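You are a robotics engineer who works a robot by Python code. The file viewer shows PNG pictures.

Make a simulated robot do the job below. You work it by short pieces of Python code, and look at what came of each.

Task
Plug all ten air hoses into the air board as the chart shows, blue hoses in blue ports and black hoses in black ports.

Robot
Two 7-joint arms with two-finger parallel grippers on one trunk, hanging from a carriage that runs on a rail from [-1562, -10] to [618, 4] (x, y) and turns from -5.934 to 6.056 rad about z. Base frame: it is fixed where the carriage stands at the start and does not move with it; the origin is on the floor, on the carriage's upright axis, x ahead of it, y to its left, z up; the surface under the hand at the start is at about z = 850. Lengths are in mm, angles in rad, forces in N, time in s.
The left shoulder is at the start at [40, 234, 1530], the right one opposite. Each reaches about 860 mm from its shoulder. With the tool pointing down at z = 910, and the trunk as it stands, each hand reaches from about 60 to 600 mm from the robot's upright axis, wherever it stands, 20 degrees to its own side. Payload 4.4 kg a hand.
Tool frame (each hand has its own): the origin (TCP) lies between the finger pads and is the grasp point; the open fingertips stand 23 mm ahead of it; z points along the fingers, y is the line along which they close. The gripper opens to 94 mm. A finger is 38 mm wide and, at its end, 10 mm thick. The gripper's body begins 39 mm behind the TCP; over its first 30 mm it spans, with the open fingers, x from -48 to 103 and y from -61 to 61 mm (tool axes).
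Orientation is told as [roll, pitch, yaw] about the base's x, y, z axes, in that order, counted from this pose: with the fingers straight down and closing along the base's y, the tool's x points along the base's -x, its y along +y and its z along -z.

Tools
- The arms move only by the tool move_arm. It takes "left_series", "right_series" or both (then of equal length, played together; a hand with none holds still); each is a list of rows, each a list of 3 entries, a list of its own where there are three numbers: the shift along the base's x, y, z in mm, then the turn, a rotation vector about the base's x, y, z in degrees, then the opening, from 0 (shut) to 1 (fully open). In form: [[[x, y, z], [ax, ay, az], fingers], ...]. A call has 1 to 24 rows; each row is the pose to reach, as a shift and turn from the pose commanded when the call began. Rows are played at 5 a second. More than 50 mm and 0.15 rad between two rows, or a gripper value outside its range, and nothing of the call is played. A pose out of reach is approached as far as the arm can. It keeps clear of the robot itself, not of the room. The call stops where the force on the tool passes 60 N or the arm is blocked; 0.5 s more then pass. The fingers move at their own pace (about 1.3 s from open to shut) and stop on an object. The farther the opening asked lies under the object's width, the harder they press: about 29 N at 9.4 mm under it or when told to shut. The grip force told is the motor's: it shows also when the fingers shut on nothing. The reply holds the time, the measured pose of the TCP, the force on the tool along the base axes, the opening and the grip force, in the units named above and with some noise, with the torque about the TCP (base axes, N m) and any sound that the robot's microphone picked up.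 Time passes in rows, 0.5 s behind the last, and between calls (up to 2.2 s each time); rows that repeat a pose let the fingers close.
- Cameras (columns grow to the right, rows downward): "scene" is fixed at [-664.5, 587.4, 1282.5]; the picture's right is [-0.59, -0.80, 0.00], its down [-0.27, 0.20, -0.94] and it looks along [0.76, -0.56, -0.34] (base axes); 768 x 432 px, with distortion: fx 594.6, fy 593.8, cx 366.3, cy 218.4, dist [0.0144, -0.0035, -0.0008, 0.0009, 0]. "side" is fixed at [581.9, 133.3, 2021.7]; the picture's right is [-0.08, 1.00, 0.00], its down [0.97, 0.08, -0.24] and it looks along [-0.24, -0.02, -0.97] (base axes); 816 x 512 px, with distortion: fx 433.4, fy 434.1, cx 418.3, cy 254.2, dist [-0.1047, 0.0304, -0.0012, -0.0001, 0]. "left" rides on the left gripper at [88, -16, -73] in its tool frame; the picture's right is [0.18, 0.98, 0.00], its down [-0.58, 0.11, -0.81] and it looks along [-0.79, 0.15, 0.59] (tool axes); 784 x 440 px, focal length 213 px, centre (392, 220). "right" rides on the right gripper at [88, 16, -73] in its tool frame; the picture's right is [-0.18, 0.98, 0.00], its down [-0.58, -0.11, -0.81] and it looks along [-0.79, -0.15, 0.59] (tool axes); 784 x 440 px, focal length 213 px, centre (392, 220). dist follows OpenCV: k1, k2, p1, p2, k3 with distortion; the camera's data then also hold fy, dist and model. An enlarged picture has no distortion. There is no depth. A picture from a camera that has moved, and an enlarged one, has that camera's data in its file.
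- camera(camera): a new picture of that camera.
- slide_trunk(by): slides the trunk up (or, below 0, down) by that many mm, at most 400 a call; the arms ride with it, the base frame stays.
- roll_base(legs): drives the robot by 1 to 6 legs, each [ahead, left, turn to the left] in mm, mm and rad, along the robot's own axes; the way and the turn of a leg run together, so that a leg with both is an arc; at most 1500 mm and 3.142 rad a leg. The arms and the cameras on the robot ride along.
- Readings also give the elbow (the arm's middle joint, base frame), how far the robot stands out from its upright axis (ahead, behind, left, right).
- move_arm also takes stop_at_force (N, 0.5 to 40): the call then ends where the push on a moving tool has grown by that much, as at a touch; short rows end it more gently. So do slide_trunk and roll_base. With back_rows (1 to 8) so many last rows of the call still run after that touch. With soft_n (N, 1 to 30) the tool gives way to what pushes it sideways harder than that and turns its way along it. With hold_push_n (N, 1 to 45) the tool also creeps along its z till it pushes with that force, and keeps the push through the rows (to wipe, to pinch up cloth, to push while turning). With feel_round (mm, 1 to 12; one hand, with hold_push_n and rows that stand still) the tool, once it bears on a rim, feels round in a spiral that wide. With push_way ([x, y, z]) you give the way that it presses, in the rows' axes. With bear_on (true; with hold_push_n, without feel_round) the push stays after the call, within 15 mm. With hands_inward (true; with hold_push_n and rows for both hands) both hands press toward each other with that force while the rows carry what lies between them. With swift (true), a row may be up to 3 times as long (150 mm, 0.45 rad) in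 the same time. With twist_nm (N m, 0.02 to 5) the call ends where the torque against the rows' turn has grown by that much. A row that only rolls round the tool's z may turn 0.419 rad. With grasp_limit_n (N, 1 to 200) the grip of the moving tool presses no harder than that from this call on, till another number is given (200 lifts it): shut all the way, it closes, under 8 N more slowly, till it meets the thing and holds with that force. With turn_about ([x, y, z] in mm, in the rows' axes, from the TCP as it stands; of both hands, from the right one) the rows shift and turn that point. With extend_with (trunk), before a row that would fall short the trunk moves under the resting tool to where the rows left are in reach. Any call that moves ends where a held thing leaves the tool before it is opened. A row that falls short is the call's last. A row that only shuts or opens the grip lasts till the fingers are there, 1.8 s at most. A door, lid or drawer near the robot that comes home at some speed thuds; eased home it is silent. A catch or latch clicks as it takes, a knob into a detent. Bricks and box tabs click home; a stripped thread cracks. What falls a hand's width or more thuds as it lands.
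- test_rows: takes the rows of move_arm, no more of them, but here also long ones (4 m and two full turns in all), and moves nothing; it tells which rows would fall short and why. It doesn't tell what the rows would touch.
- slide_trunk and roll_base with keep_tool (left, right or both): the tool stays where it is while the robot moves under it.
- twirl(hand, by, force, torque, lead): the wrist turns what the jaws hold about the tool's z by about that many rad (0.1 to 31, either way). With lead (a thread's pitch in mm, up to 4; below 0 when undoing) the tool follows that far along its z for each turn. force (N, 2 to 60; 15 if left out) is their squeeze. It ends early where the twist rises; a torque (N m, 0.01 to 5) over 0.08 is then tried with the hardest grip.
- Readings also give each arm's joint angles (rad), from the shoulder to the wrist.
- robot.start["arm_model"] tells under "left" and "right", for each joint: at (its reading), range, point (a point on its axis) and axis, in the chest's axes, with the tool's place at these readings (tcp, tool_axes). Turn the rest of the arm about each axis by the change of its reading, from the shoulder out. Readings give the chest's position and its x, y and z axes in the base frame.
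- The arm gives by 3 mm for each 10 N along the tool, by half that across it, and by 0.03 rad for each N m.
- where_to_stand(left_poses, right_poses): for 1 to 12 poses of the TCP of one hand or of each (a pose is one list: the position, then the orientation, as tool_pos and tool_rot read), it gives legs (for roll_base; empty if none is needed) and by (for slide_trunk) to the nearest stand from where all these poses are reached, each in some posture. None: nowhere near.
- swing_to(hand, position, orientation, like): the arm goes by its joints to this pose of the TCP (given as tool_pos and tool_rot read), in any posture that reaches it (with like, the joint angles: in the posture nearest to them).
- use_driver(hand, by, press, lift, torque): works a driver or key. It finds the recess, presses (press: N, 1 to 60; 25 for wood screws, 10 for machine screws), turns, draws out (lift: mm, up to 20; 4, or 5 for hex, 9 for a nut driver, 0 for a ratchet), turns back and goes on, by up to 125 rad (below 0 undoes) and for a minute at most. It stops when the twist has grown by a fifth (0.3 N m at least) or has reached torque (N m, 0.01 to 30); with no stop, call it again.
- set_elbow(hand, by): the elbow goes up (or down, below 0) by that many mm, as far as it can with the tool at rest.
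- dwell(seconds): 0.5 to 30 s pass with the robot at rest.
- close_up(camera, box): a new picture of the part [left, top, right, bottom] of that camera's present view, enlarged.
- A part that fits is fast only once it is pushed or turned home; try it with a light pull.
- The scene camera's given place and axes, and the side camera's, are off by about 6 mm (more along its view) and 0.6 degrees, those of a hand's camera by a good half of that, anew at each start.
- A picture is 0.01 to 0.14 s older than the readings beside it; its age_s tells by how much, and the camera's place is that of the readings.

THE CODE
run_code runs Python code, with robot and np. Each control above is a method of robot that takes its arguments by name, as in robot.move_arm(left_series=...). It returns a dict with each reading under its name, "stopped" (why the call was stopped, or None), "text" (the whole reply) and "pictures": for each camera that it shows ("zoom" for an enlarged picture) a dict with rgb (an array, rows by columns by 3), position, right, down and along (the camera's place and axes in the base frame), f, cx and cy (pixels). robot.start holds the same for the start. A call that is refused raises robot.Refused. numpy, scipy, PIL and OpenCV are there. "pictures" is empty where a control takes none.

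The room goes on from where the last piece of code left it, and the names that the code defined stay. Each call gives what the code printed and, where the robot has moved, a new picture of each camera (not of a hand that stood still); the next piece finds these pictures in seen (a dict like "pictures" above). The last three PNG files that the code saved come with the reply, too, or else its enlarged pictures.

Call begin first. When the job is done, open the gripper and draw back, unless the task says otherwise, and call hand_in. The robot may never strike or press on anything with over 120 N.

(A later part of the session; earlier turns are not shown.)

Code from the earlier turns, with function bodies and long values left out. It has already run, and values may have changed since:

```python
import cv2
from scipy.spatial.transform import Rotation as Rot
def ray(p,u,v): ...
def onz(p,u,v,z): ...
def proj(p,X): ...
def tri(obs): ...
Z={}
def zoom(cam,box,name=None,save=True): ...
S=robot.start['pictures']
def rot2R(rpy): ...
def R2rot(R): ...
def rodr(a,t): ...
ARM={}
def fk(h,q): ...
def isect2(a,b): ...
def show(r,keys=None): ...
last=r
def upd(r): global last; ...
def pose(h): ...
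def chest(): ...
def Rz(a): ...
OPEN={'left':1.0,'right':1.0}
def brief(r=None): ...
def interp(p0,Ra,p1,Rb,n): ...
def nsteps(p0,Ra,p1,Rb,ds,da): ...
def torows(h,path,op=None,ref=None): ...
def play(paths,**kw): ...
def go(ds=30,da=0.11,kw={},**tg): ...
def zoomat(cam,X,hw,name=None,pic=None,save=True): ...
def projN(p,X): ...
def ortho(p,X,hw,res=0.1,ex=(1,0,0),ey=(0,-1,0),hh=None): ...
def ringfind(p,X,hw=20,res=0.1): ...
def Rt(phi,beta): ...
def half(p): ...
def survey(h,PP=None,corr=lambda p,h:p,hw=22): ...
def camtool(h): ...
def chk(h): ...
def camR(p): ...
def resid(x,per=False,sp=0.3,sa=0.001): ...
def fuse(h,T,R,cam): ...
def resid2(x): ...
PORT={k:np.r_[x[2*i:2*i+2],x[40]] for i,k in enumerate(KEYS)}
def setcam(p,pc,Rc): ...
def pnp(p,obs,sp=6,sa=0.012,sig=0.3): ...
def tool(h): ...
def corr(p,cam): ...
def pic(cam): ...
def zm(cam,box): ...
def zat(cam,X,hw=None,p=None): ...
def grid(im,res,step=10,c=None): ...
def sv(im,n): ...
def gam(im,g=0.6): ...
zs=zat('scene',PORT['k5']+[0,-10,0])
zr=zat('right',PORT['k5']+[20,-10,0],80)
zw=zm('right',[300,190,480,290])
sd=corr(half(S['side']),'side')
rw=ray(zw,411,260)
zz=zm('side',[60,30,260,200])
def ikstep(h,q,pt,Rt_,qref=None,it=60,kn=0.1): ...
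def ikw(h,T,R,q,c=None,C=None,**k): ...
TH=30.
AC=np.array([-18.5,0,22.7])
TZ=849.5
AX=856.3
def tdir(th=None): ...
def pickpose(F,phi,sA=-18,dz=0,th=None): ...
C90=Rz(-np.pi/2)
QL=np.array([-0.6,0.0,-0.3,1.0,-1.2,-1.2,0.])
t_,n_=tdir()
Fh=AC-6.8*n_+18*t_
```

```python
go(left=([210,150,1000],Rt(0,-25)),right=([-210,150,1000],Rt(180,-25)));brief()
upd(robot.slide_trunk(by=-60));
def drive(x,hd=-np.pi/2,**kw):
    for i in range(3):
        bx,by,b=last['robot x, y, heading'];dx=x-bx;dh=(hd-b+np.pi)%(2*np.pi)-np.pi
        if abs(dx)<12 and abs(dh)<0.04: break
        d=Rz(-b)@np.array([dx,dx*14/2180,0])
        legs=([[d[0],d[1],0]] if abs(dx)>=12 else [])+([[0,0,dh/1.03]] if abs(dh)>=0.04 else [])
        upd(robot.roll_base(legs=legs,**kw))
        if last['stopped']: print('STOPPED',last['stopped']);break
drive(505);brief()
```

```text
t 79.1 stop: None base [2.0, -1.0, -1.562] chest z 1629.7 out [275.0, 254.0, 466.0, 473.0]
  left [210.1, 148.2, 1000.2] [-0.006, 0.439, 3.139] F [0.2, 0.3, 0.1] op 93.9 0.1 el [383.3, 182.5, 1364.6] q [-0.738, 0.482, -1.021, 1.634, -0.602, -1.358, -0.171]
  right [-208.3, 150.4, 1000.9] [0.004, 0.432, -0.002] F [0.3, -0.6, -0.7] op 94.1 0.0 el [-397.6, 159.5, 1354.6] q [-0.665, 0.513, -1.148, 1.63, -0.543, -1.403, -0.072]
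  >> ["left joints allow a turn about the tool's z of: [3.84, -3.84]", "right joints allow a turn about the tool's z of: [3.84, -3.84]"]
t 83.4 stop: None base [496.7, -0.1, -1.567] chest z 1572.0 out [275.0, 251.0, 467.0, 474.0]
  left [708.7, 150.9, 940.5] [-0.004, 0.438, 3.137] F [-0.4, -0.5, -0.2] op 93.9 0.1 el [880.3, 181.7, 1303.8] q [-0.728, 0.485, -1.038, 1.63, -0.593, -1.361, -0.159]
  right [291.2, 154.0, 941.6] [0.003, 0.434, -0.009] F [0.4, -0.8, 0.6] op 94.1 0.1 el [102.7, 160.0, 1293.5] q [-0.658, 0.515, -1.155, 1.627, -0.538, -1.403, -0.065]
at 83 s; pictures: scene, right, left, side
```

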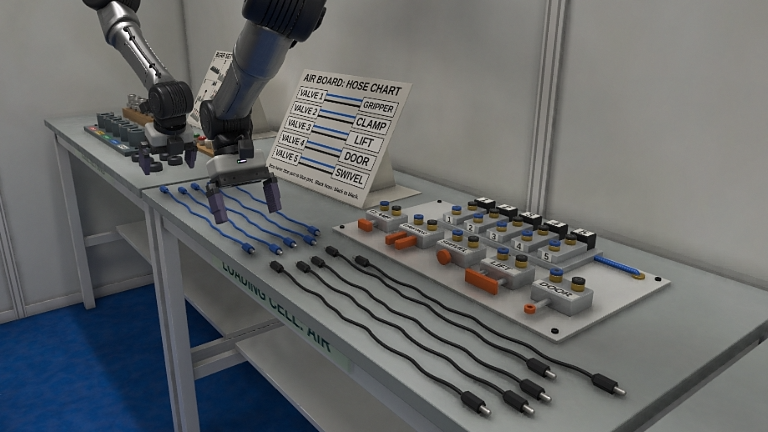

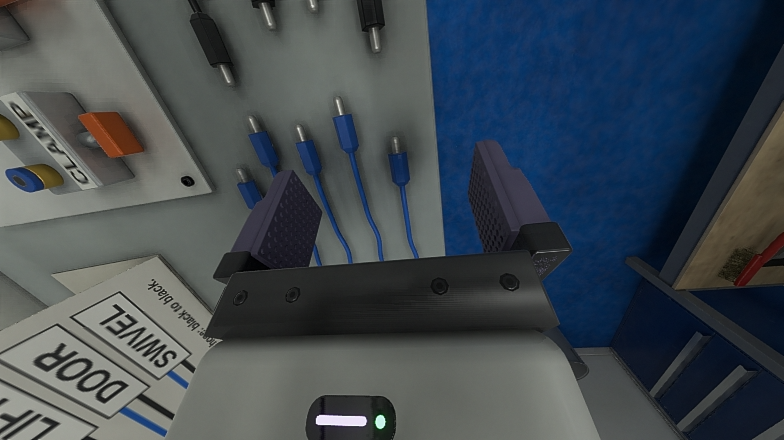

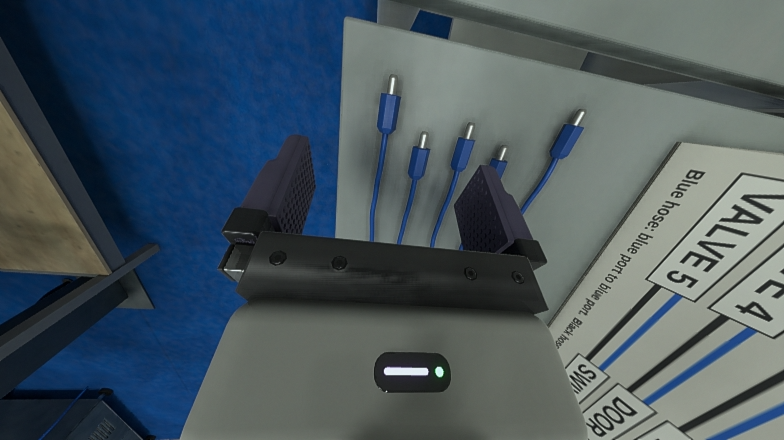

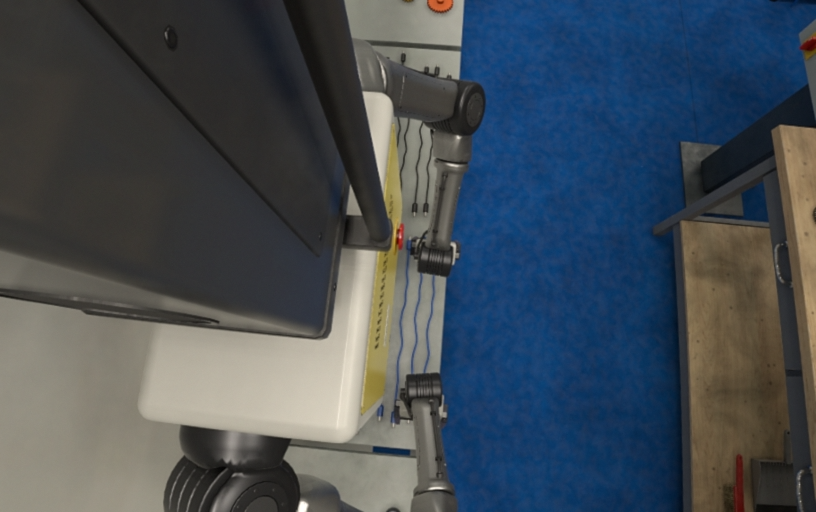

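```python
from scipy.optimize import minimize
from scipy.ndimage import map_coordinates,gaussian_filter
def plugpts(F,t,up,roll=0):
    t=t/np.linalg.norm(t);u=up-t*(up@t);u/=np.linalg.norm(u);s=np.cross(t,u)
    a=np.radians(np.arange(6)*60+roll);ring=np.cos(a)[:,None]*s+np.sin(a)[:,None]*u
    a2=np.radians(np.arange(16)*22.5);r2=np.cos(a2)[:,None]*s+np.sin(a2)[:,None]*u
    bar=np.vstack([F+7.85*ring,F-24*t+7.85*ring,F-28*t+4.6*ring])
    tip=np.vstack([F+3.5*r2,F+10.3*t+3.5*r2,F+12*t+2.8*r2,F+13*t+1.6*r2])
    return bar,tip
def hull(uv): return uv[cv2.convexHull(uv.astype(np.float32),returnPoints=False)[:,0]]
def drawplug(im,p,F,t,up,roll=0,col=(255,255,0)):
    bar,tip=plugpts(F,t,up,roll);b=projN(p,bar)
    for pts in(hull(b),b[:6],hull(projN(p,tip))):
        cv2.polylines(im,[np.round(pts*16).astype(np.int32)],True,col,1,cv2.LINE_AA,4)
    return im
def colmask(rgb,col):
    f=rgb.astype(np.float32)
    if col=='b': return np.clip((f[...,2]-f[...,0])/(f.sum(2)+30)*6-0.3,0,1)
    g=f.mean(2);ref=np.percentile(g,75);return np.clip((0.68*ref-g)/(0.25*ref),0,1)
def hullscore(m,uv,d):
    H=hull(uv);c=H.mean(0);tot=0;L=0
    for a,b in zip(H,np.roll(H,-1,0)):
        l=np.linalg.norm(b-a)
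        if l<1e-6: continue
        n=np.array([(b-a)[1],-(b-a)[0]])/l
        if n@(a-c)<0: n=-n
        P=a+(b-a)*((np.arange(8)+.5)/8)[:,None]
        tot+=l*(map_coordinates(m,(P-d*n).T[::-1],order=1)-map_coordinates(m,(P+d*n).T[::-1],order=1)).mean();L+=l
    return tot/L
UP=np.array([0,0,1.])
def dirz(phi): return np.array([np.cos(np.radians(phi)),np.sin(np.radians(phi)),0])
def fitlying(p,F0,phi0,col,rng=12):
    m=colmask(p['rgb'],col);F0=np.r_[F0[:2],AX];sc_=p['f']/((F0-p['position'])@p['along'])
    def f(x,mm,d): return -hullscore(mm,projN(p,plugpts(F0+[x[0],x[1],0],dirz(phi0+x[2]),UP)[0]),d)
    m1=gaussian_filter(m,1.0*sc_);g=np.arange(-rng,rng+.1,2)
    x=min(([a,b,0] for a in g for b in g),key=lambda x:f(x,m1,1.5*sc_))
    for mm,d,st in((m1,1.2*sc_,1.5),(gaussian_filter(m,0.25*sc_),0.35*sc_,0.4)):
        x=np.array(x,float);s=minimize(f,x,args=(mm,d),method='Nelder-Mead',options=dict(initial_simplex=np.vstack([x,x+np.diag([st,st,3*st])]),xatol=.02,fatol=1e-4));x=s.x
    return F0+[x[0],x[1],0],phi0+x[2],-s.fun
def seeplug(h,F0,phi0,col,rng=12,hw=75):
    F0=np.r_[F0[:2],AX];p=zat(h,F0-8*dirz(phi0),hw);F,phi,s=fitlying(p,F0,phi0,col,rng)
    im=drawplug(gam(p['rgb'],0.7),p,F,dirz(phi),UP);print(h,'plug',F,round(phi,1),'score',round(s,2));return F,phi,s,im
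# barrel fronts (+x end, -x end) of all hoses, from the first side picture
def s2w(u,v): return onz(sd,u,v,AX)
upd(robot.dwell(seconds=0.5))
FL,phL,_,i1=seeplug('left',np.array([764,156.]),0,'b');FR,phR,_,i2=seeplug('right',np.array([281,156.]),180,'b')
sv(np.hstack([i1[:,150:634],i2[:,150:634]]),'d')
```

```text
left plug [764.47 155.2  856.3 ] -0.3 score 0.75
right plug [278.47 157.3  856.3 ] 179.6 score 0.65
at 84 s; pictures: scene, side, d.png
```

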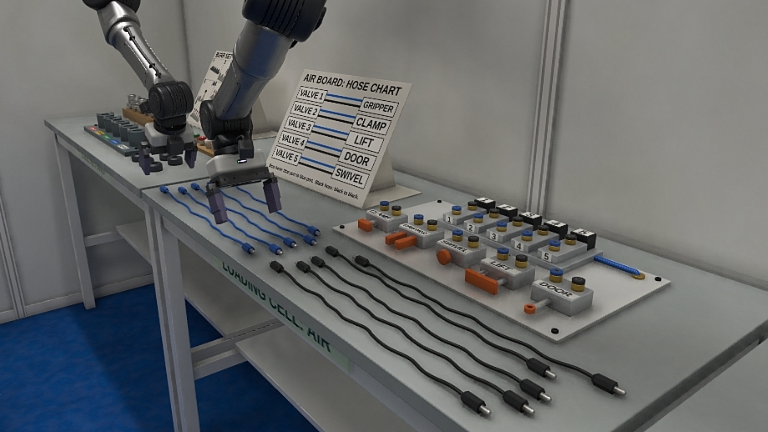

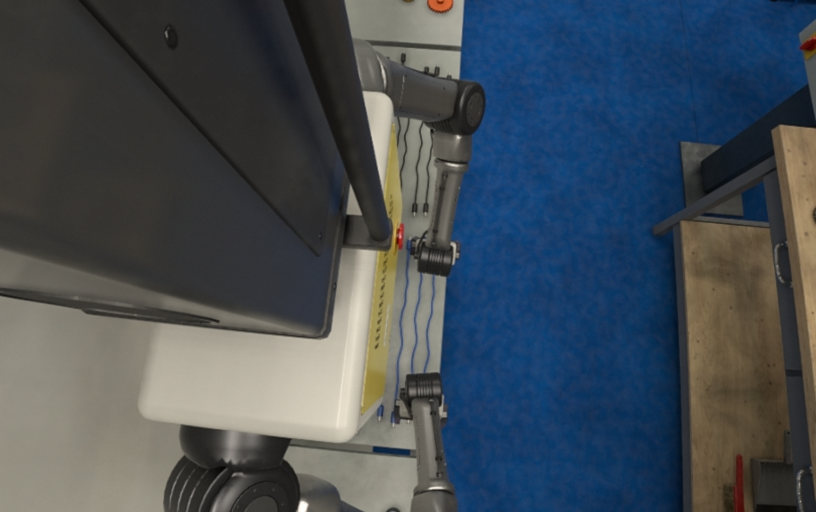

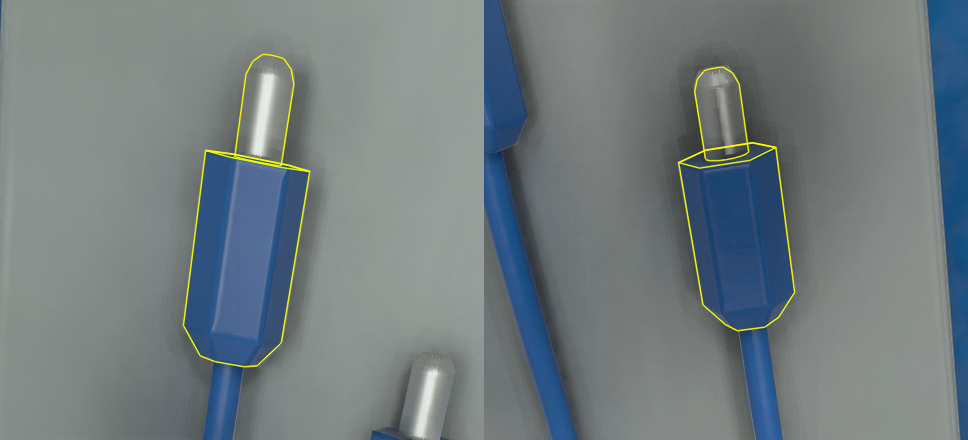

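```python
def test(**tg):
    n=max(nsteps(*pose(h),np.array(t[0],float),t[1],30,0.11) for h,t in tg.items());n=min(n,24)
    r=robot.test_rows(**{h+'_series':torows(h,interp(*pose(h),np.array(t[0],float),t[1],n)) for h,t in tg.items()});return r['text']
print(test(left=pickpose(FL,phL),right=pickpose(FR,phR)))
OPEN['left']=OPEN['right']=25/94
print(test(left=pickpose(FL,phL,dz=25)))
go(left=pickpose(FL,phL,dz=25),right=pose('right'));brief()
```

```text
every row is in reach
every row is in reach
t 85.6 stop: None base [497.1, -0.1, -1.567] chest z 1571.8 out [275.0, 234.0, 365.0, 474.0]
  left [736.3, 154.9, 900.5] [-0.006, 1.045, 3.133] F [0.3, 0.3, -0.1] op 25.7 0.1 el [781.3, 159.0, 1253.1] q [-0.597, 0.192, -0.965, 1.07, -0.75, -1.71, -0.079]
  right [291.5, 153.6, 941.1] [0.003, 0.434, -0.009] F [0.7, 0.6, 0.4] op 25.6 0.1 el [102.7, 160.0, 1293.5] q [-0.658, 0.515, -1.155, 1.627, -0.538, -1.403, -0.066]
  >> ["left joints allow a turn about the tool's z of: [3.665, -3.142]", "right joints allow a turn about the tool's z of: [3.84, -3.84]"]
at 86 s; pictures: scene, right, left, side
```

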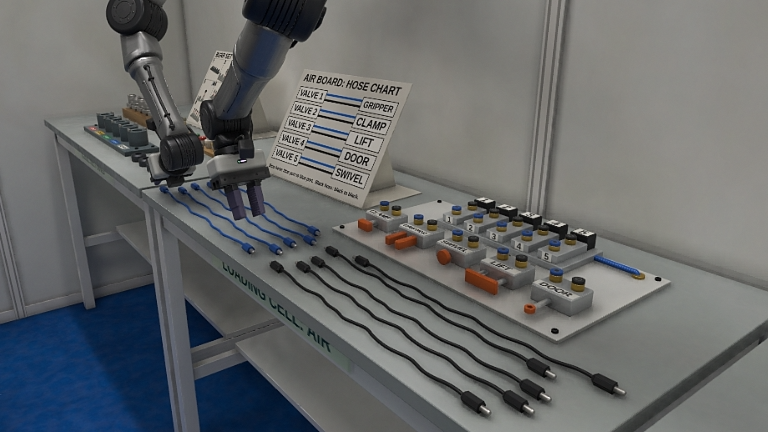

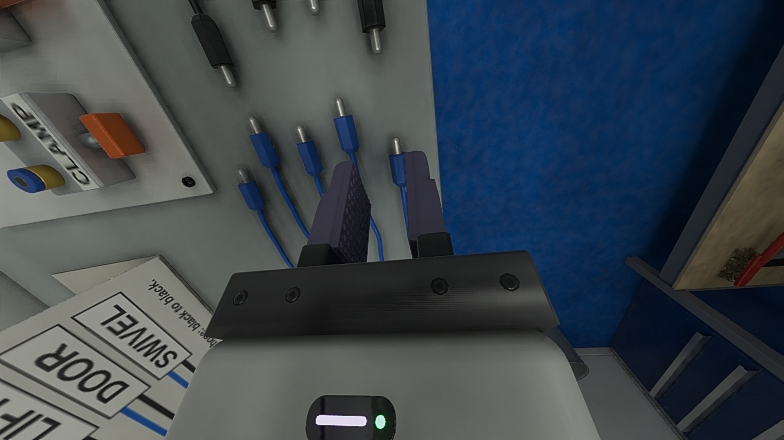

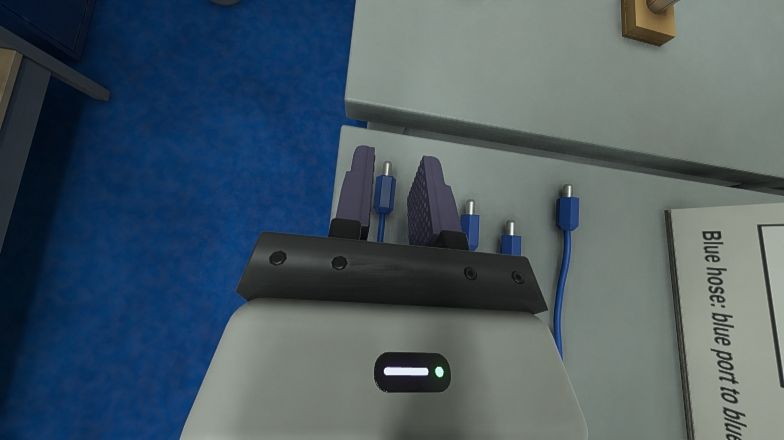

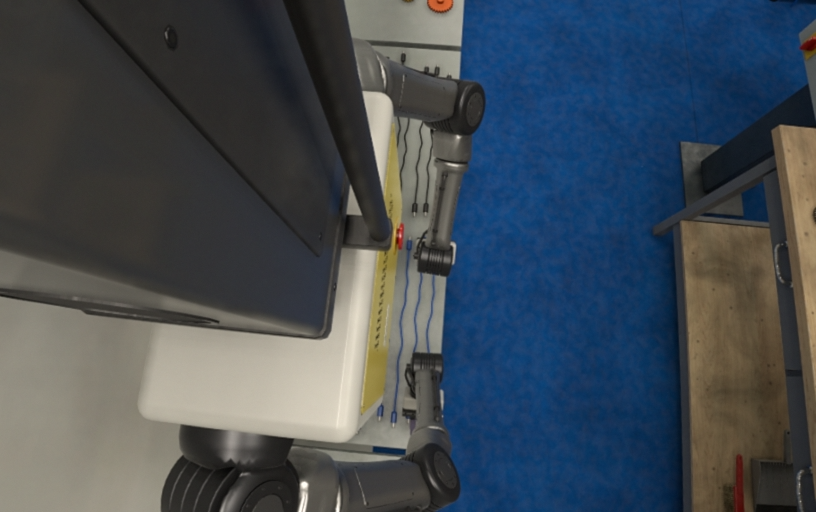

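```python
def rel(kw={},ds=30,da=0.11,hold=0,n=None,**tg):
    # tg: hand=(shift, rotation matrix or None)
    rows={}
    tg={h:(np.array(t[0],float),np.zeros(3) if t[1] is None else Rot.from_matrix(t[1]).as_rotvec()) for h,t in tg.items()}
    n=n or max(max(1,int(np.ceil(max(np.linalg.norm(d)/ds,np.linalg.norm(w)/da)))) for d,w in tg.values())
    for h,(d,w) in tg.items():
        rows[h+'_series']=[[(d*s).tolist(),np.degrees(w*s).tolist(),float(OPEN[h])] for s in list(np.arange(1,n+1)/n)+[1.]*hold]
    return upd(robot.move_arm(**rows,**kw))
def delta(h,T,R,cur=None):
    T0,Ra=cur or tool(h);return (np.array(T)-T0,R@Ra.T)
go(right=pickpose(FR,phR,dz=25));upd(robot.dwell(seconds=0.5))
FL,phL,_,i1=seeplug('left',FL,phL,'b',4);FR,phR,_,i2=seeplug('right',FR,phR,'b',4)
rel(left=delta('left',*pickpose(FL,phL,dz=8)),right=delta('right',*pickpose(FR,phR,dz=8)),ds=6,hold=2);brief()
FL,phL,_,i3=seeplug('left',FL,phL,'b',2);FR,phR,_,i4=seeplug('right',FR,phR,'b',2)
sv(np.hstack([i[:,230:554] for i in(i1,i2,i3,i4)]),'d')
print(delta('left',*pickpose(FL,phL))[0],delta('right',*pickpose(FR,phR))[0])
sv(gam(zat('scene',FR+[40,0,20],90)['rgb']),'e')
```

```text
left plug [764.28 155.01 856.3 ] -0.1 score 0.71
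right plug [277.46 157.37 856.3 ] 179.8 score 0.72
t 89.2 stop: None base [497.1, -0.1, -1.567] chest z 1571.8 out [275.0, 227.0, 352.0, 320.0]
  left [734.9, 156.0, 887.3] [0.004, 1.052, 3.141] F [-0.1, -0.1, -0.4] op 25.7 0.1 el [764.6, 153.9, 1243.5] q [-0.567, 0.155, -0.962, 0.967, -0.75, -1.672, -0.044]
  right [307.0, 159.6, 884.4] [0.003, 1.045, -0.004] F [-0.8, 0.9, 0.0] op 25.6 0.0 el [262.7, 129.4, 1235.1] q [-0.506, 0.077, -1.077, 0.871, -0.649, -1.717, 0.026]
  >> ["left joints allow a turn about the tool's z of: [3.665, -3.142]", "right joints allow a turn about the tool's z of: [3.142, -3.491]"]
left plug [764.32 155.82 856.3 ] -0.3 score 0.65
right plug [277.61 158.19 856.3 ] 179.6 score 0.64
[ 0.56 -0.39 -9.85] [-0.57 -0.6  -7.5 ]
at 89 s; pictures: scene, right, left, side, d.png, e.png
```

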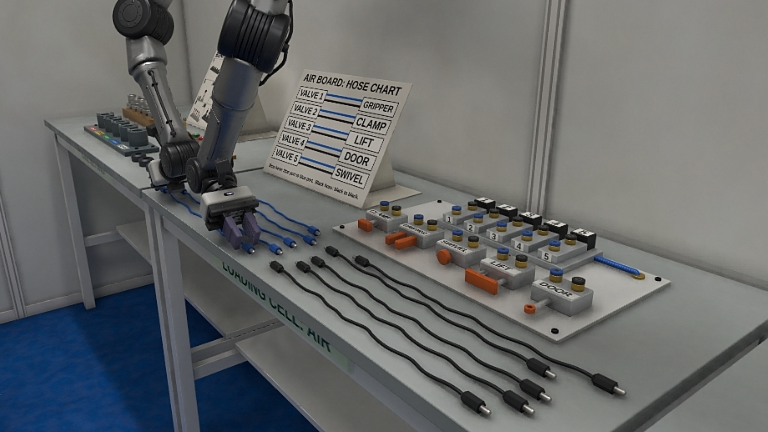

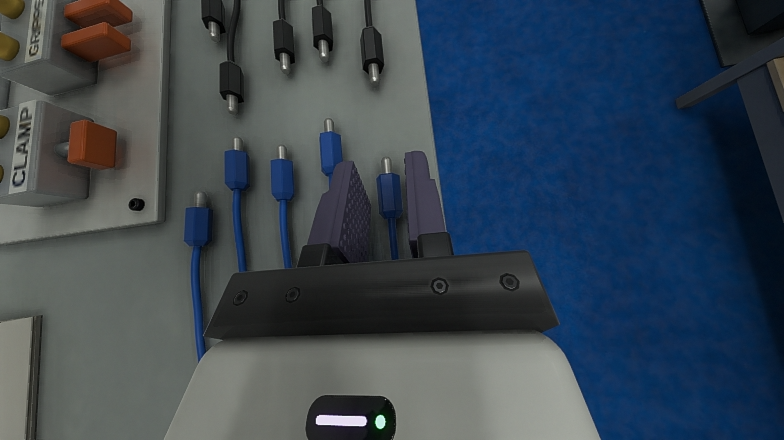

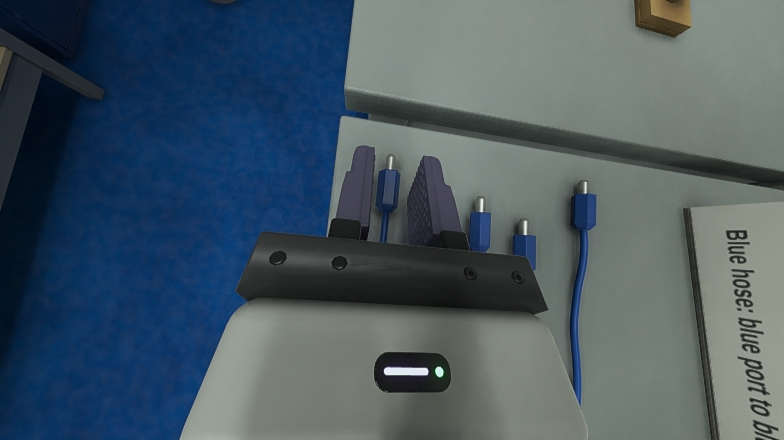

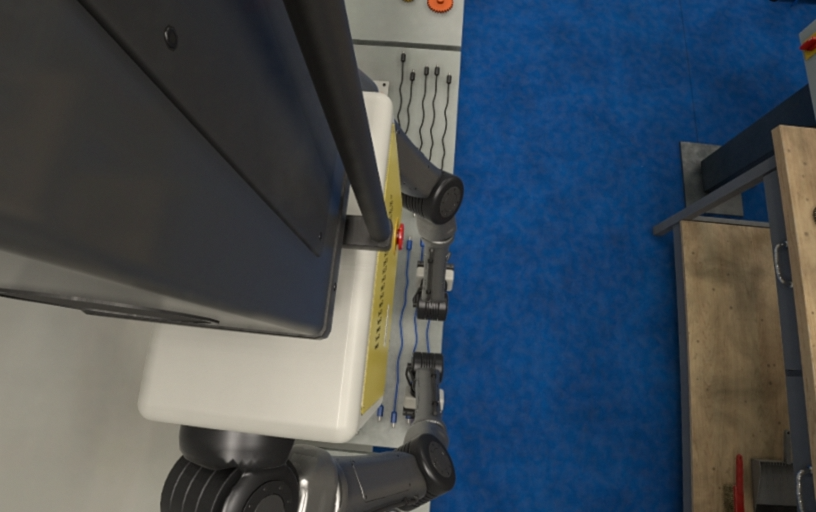

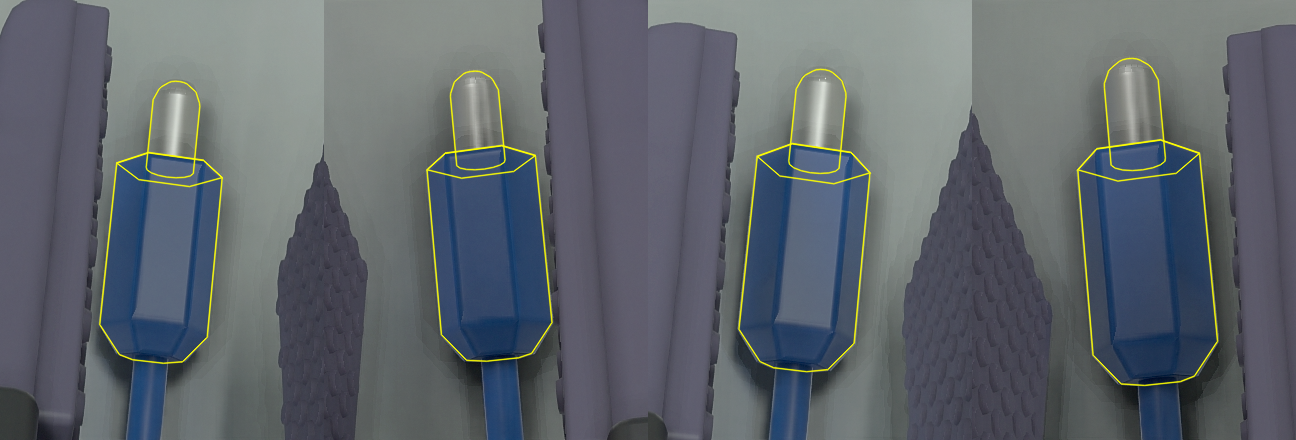

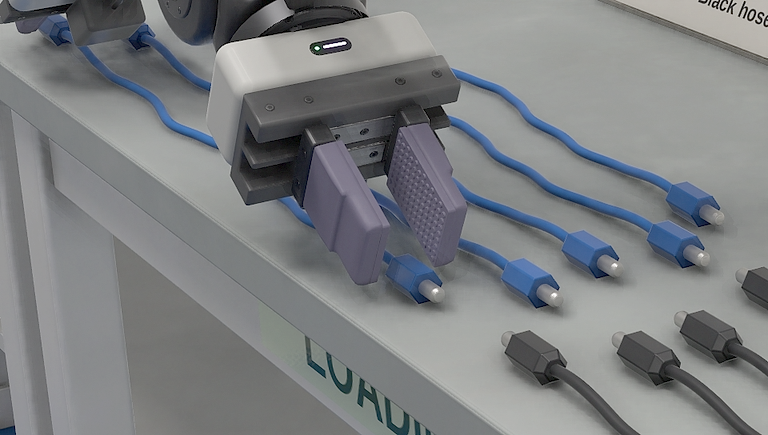

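```python
for h,F,ph in(('right',FR,phR),('left',FL,phL)):
    d=delta(h,*pickpose(F,ph))[0]
    rows=[[[d[0]*min(1,i/3),d[1]*min(1,i/3),-i*1.0],[0,0,0],OPEN[h]] for i in range(1,int(-d[2])+5)]
    upd(robot.move_arm(**{h+'_series':rows},stop_at_force=3));T,R=tool(h)
    print(h,last['stopped'],'A',T+R@AC,last[h+'_ft_force'],last[h+'_wrist_torque'])
    upd(robot.dwell(seconds=0.5));T,R=tool(h);print('A',T+R@AC,last[h+'_ft_force'],last[h+'_wrist_torque'])
sv(gam(zat('scene',FR+[40,0,20],70)['rgb']),'e')
FL,phL,_,i3=seeplug('left',FL,phL,'b',2);FR,phR,_,i4=seeplug('right',FR,phR,'b',2)
print(delta('left',*pickpose(FL,phL))[0],delta('right',*pickpose(FR,phR))[0])
```

```text
right stopped in row 9 (right hand): the force on the tool changed by as much as was asked; the commanded pose now lies on the row's line, as far along as the tool got A [294.54 156.65 850.26] [0.0, -0.5, -0.4] [0.0, 0.0, -0.01]
A [294.52 156.73 850.3 ] [0.7, -0.4, -0.2] [-0.01, 0.0, 0.01]
left stopped in row 12 (left hand): the force on the tool changed by as much as was asked; the commanded pose now lies on the row's line, as far along as the tool got A [747.42 155.39 850.4 ] [0.2, 1.0, 0.1] [0.02, 0.02, 0.01]
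A [747.61 155.37 850.45] [-0.1, -0.5, -0.2] [-0.01, -0.04, 0.02]
left plug [765.55 155.92 856.3 ] -0.2 score 0.61
right plug [277.51 157.38 856.3 ] 179.4 score 0.6
[ 0.12  0.49 -0.88] [ 1.15  0.41 -0.82]
at 95 s; pictures: scene, right, left, side, e.png
```

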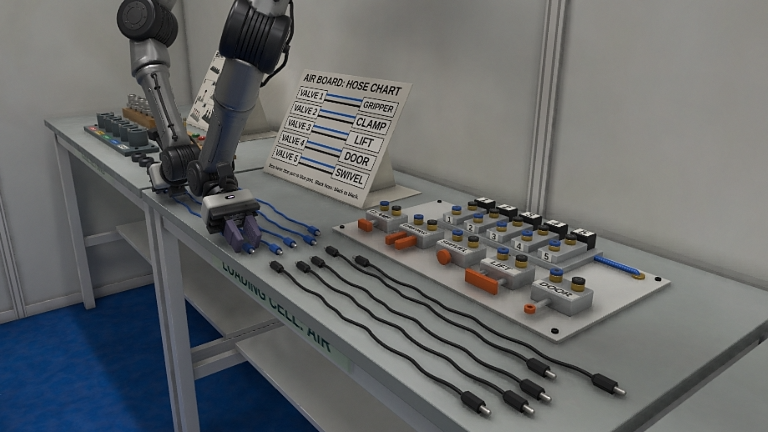

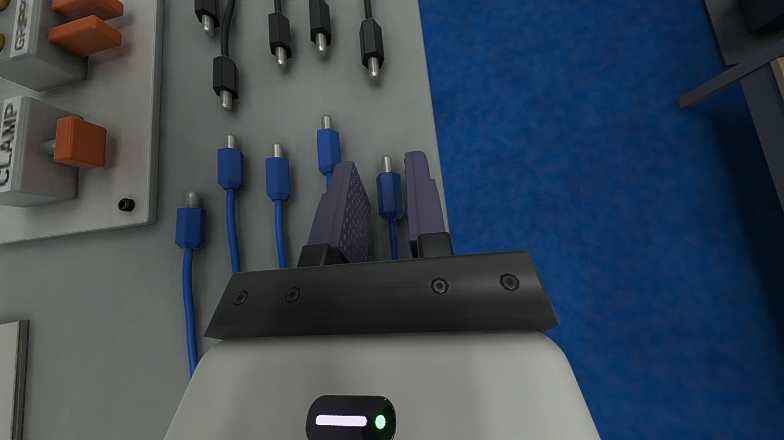

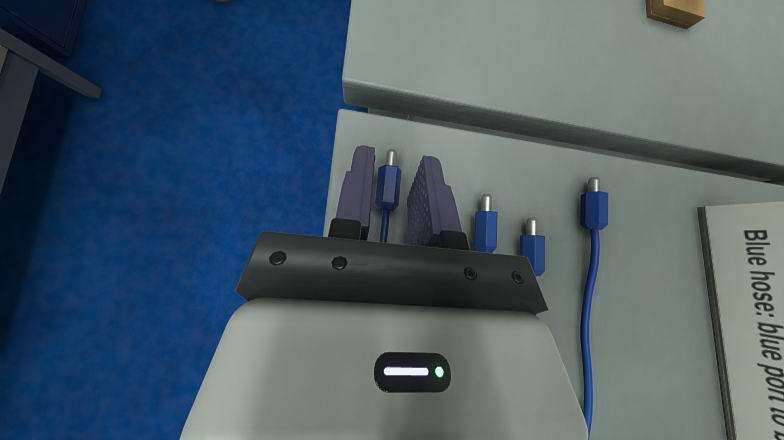

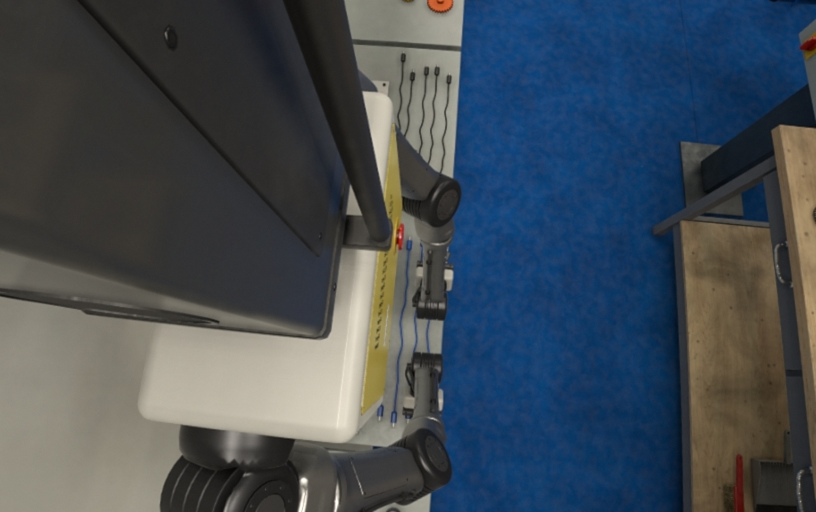

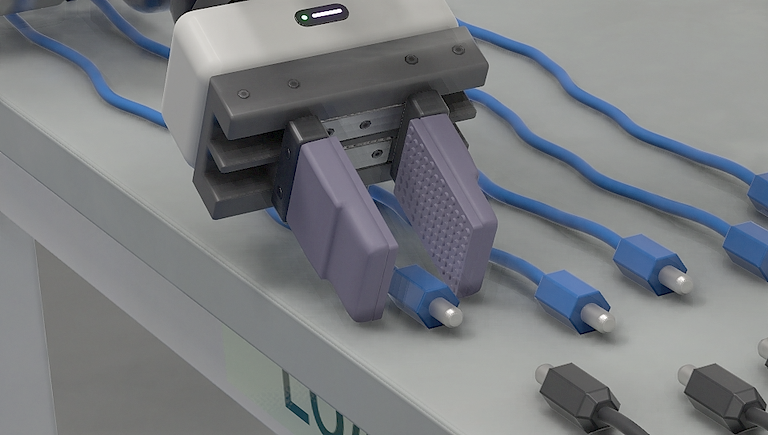

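```python
def grip(**o):
    OPEN.update(o)
    return upd(robot.move_arm(**{h+'_series':[[[0,0,0],[0,0,0],float(v)]]*2 for h,v in o.items()}))
def intool(h,F,t):
    T,R=tool(h);return R.T@(F-T),R.T@t
HELD={'left':intool('left',FL,dirz(phL)),'right':intool('right',FR,dirz(phR))};print(HELD)
grip(left=0,right=0);brief()
def ownview(h,roll=0):
    T,R=tool(h);F,t=HELD[h];p=zat(h,T+R@(F-8*t),66)
    return p,drawplug(gam(p['rgb'],0.7),p,p['T']+p['R']@F,p['R']@t,-p['R']@tdir()[1],roll)
sv(np.hstack([ownview(h)[1][:,180:604] for h in('left','right')]),'d')
sv(gam(zat('scene',FR+[20,0,10],64)['rgb']),'e')
```

```text
{'left': (array([-4.54, -0.63, 35.4 ]), array([ 0.49, -0.  ,  0.87])), 'right': (array([-4.83,  0.49, 34.31]), array([0.5 , 0.  , 0.87]))}
t 96.3 stop: None base [497.1, -0.1, -1.567] chest z 1571.8 out [275.0, 223.0, 344.0, 315.0]
  left [738.5, 154.5, 878.2] [0.004, 1.052, 3.141] F [-0.3, 0.1, -0.1] op 14.8 29.1 el [760.1, 142.7, 1243.0] q [-0.546, 0.134, -0.96, 0.908, -0.749, -1.642, -0.026]
  right [304.7, 157.9, 878.2] [0.003, 1.045, -0.004] F [0.4, -0.6, 1.2] op 14.7 29.1 el [271.5, 126.0, 1235.2] q [-0.492, 0.061, -1.075, 0.826, -0.648, -1.693, 0.037]
  >> ["left joints allow a turn about the tool's z of: [3.491, -3.142]", "right joints allow a turn about the tool's z of: [3.142, -3.316]"]
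at 96 s; pictures: scene, right, left, side, d.png, e.png
```

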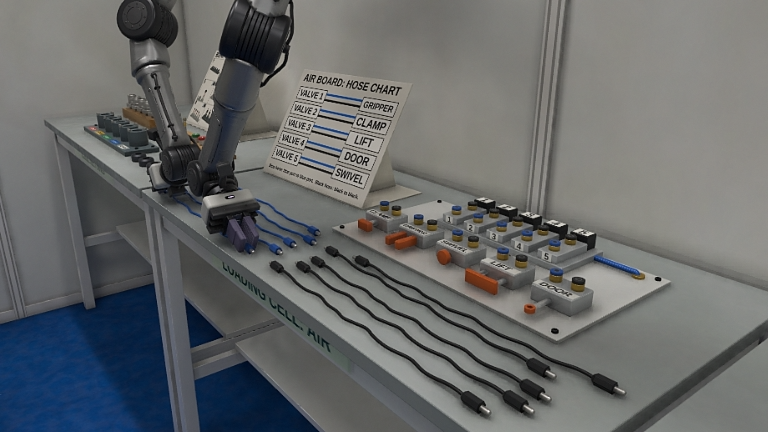

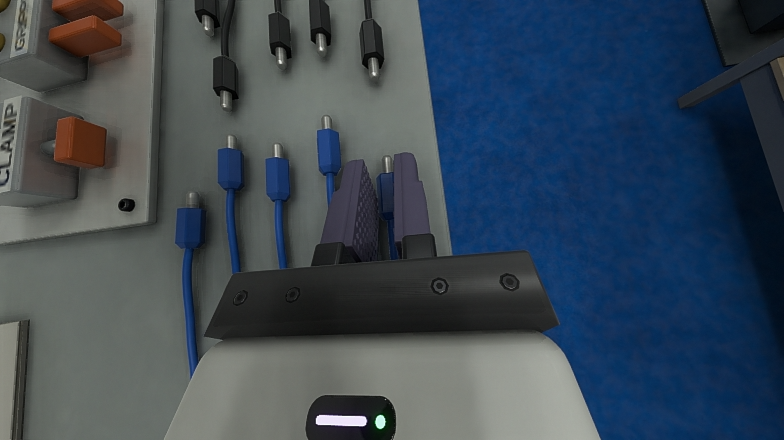

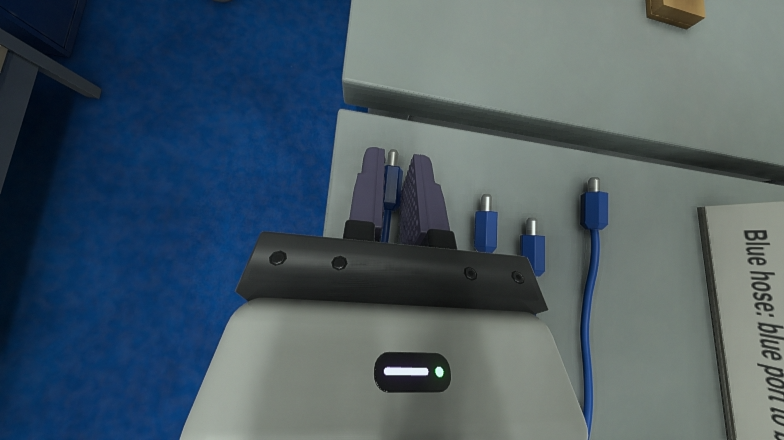

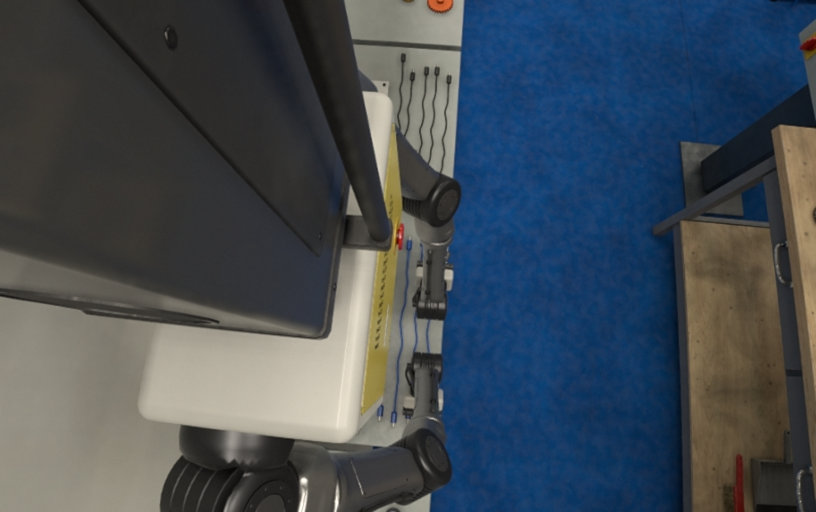

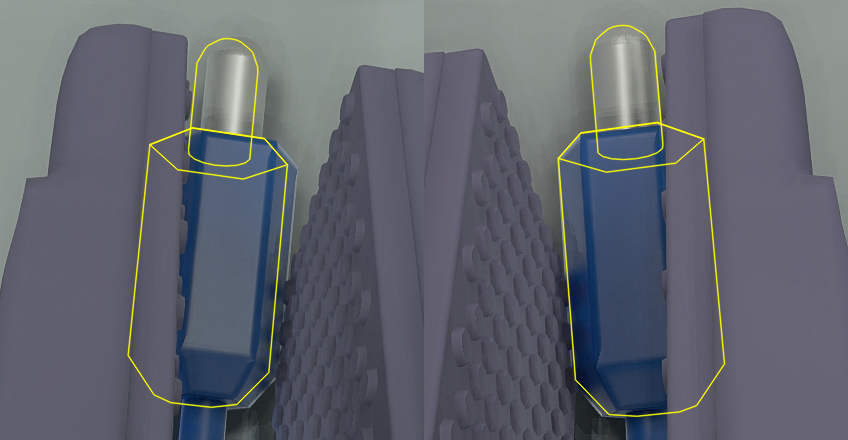

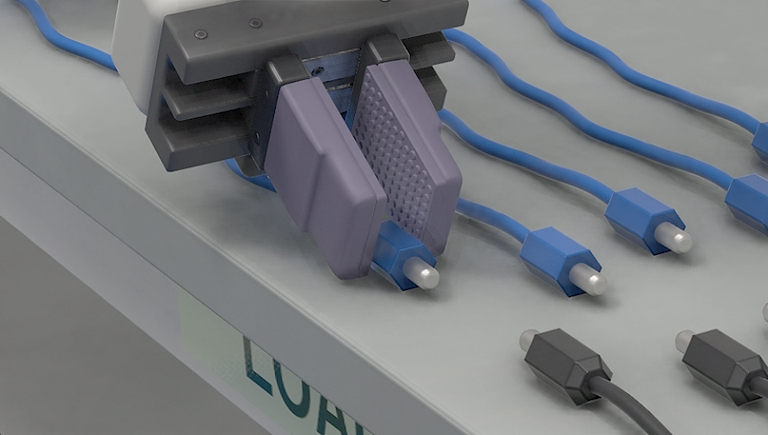

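```python
HELD={h:(np.array([F[0],0.3,F[2]]),np.array([t[0],0,t[2]])) for h,(F,t) in HELD.items()}
def plugpose(h,F,phi,al=90):
    Fh,t=HELD[h];th=np.degrees(np.arctan2(t[0],t[2]));R=Rt(phi,al-90+th);return np.array(F,float)-R@Fh,R
def plugnow(h):
    T,R=pose(h);return T+R@HELD[h][0],R@HELD[h][1]
def archpath(a0,a1,z0,z1,n,c,L=428):
    P={'left':[],'right':[]}
    for s in np.arange(1,n+1)/n:
        al=a0+(a1-a0)*s;a=np.radians(max(al,.01));hc=L*np.sin(a)/a/2+28*np.cos(a);z=z0+(z1-z0)*s
        for h,sg,ph in(('left',1,0),('right',-1,180)): P[h].append(plugpose(h,[c[0]+sg*hc,c[1],z],ph,al))
    return P
c=(FL+FR)/2
rel(left=([0,0,25],None),right=([0,0,25],None),ds=6);brief()
play(archpath(0,45,881,950,9,c));brief()
sv(gam(zat('scene',[c[0],c[1],950],130)['rgb']),'e')
```

```text
t 97.7 stop: None base [497.1, -0.2, -1.567] chest z 1571.7 out [275.0, 236.0, 365.0, 338.0]
  left [736.0, 155.2, 903.8] [0.002, 1.052, 3.14] F [0.1, -0.7, 0.6] op 14.8 29.0 el [778.1, 159.2, 1253.8] q [-0.602, 0.192, -0.963, 1.077, -0.759, -1.721, -0.079]
  right [305.5, 157.5, 903.6] [0.005, 1.045, -0.003] F [0.7, 0.8, -0.1] op 14.7 29.0 el [244.3, 143.3, 1239.8] q [-0.539, 0.124, -1.08, 1.002, -0.658, -1.778, -0.014]
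  >> ["left joints allow a turn about the tool's z of: [3.665, -3.142]", "right joints allow a turn about the tool's z of: [3.142, -3.665]"]
t 100.0 stop: None base [497.1, -0.2, -1.567] chest z 1571.7 out [275.0, 252.0, 522.0, 496.0]
  left [729.6, 159.2, 985.1] [0.002, 0.266, -3.139] F [-0.2, 0.0, 0.1] op 14.8 28.6 el [939.5, 183.1, 1348.8] q [-0.826, 0.654, -1.025, 1.843, -0.572, -1.237, -0.136]
  right [313.1, 157.3, 984.7] [0.003, 0.258, -0.002] F [-0.8, 0.5, -0.8] op 14.7 29.8 el [80.0, 164.2, 1316.8] q [-0.717, 0.592, -1.175, 1.822, -0.548, -1.344, -0.087]
  >> ["left joints allow a turn about the tool's z of: [3.84, -3.491]", "right joints allow a turn about the tool's z of: [3.665, -3.84]"]
at 100 s; pictures: scene, right, left, side, e.png
```

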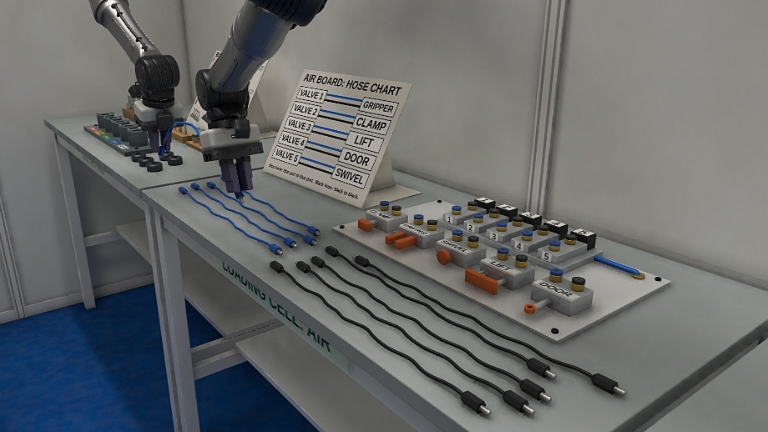

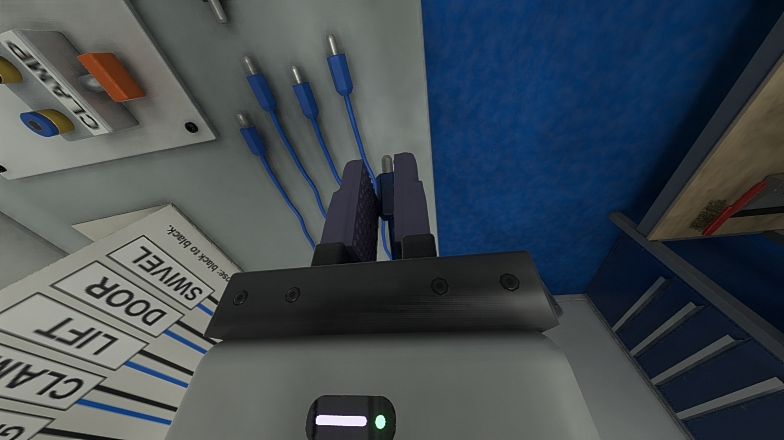

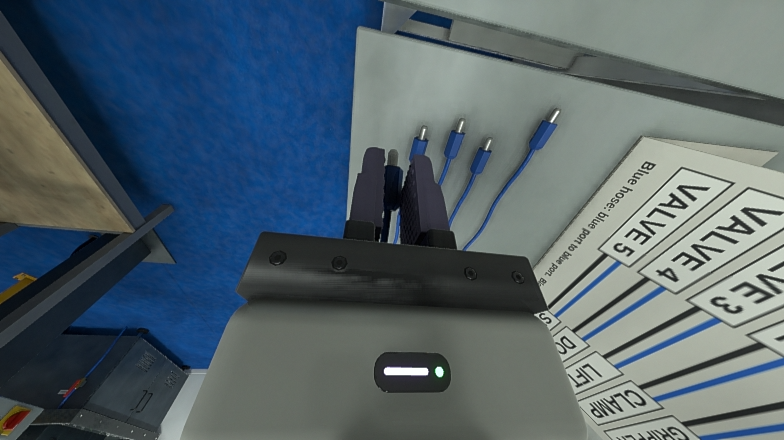

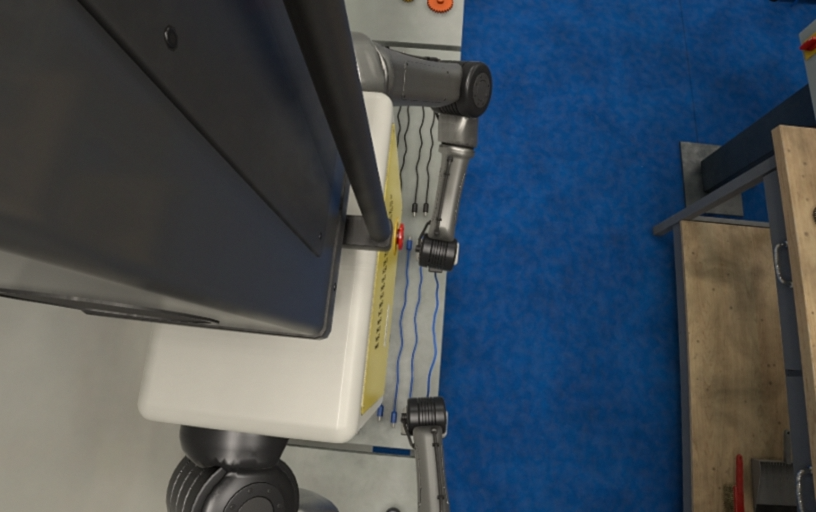

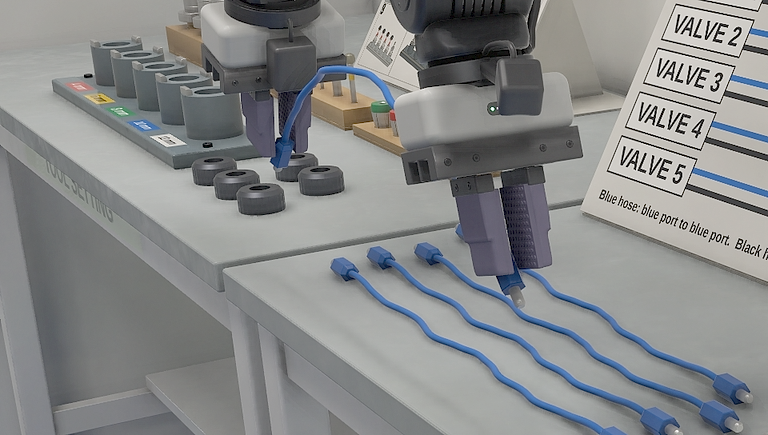

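```python
play(archpath(45,90,950,935,9,c));brief()
upd(robot.slide_trunk(by=56));drive(60);brief()
m=(plugnow('left')[0]+plugnow('right')[0])/2
sv(gam(zat('scene',m+[0,0,70],170)['rgb']),'e')
sv(np.hstack([ownview(h)[1][:,180:604] for h in('left','right')]),'d')
```

```text
t 102.5 stop: None base [497.1, -0.2, -1.567] chest z 1571.8 out [275.0, 215.0, 560.0, 535.0]
  left [678.7, 155.7, 964.6] [0.005, -0.519, 3.137] F [-0.1, -0.4, 0.7] op 14.8 29.4 el [977.4, 144.4, 1346.2] q [-0.731, 0.778, -1.08, 1.721, -0.478, -0.295, -0.03]
  right [366.6, 155.0, 960.3] [-0.006, -0.52, 0.0] F [0.8, 0.3, -0.5] op 14.7 28.9 el [46.0, 132.4, 1322.6] q [-0.642, 0.707, -1.213, 1.705, -0.557, -0.396, 0.08]
  >> ["left joints allow a turn about the tool's z of: [4.189, -5.061]", "right joints allow a turn about the tool's z of: [5.061, -4.189]"]
t 106.5 stop: None base [63.7, -1.1, -1.563] chest z 1627.3 out [275.0, 212.0, 561.0, 535.0]
  left [246.6, 155.7, 1019.2] [0.005, -0.516, -3.136] F [0.4, 0.0, 0.1] op 14.8 28.7 el [543.3, 143.9, 1402.9] q [-0.714, 0.784, -1.105, 1.721, -0.508, -0.304, 0.012]
  right [-68.9, 152.5, 1017.0] [-0.007, -0.521, 0.008] F [0.0, -0.6, 0.6] op 14.7 28.6 el [-390.0, 123.3, 1376.5] q [-0.623, 0.71, -1.241, 1.705, -0.578, -0.407, 0.119]
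at 107 s; pictures: scene, right, left, side, e.png, d.png
```

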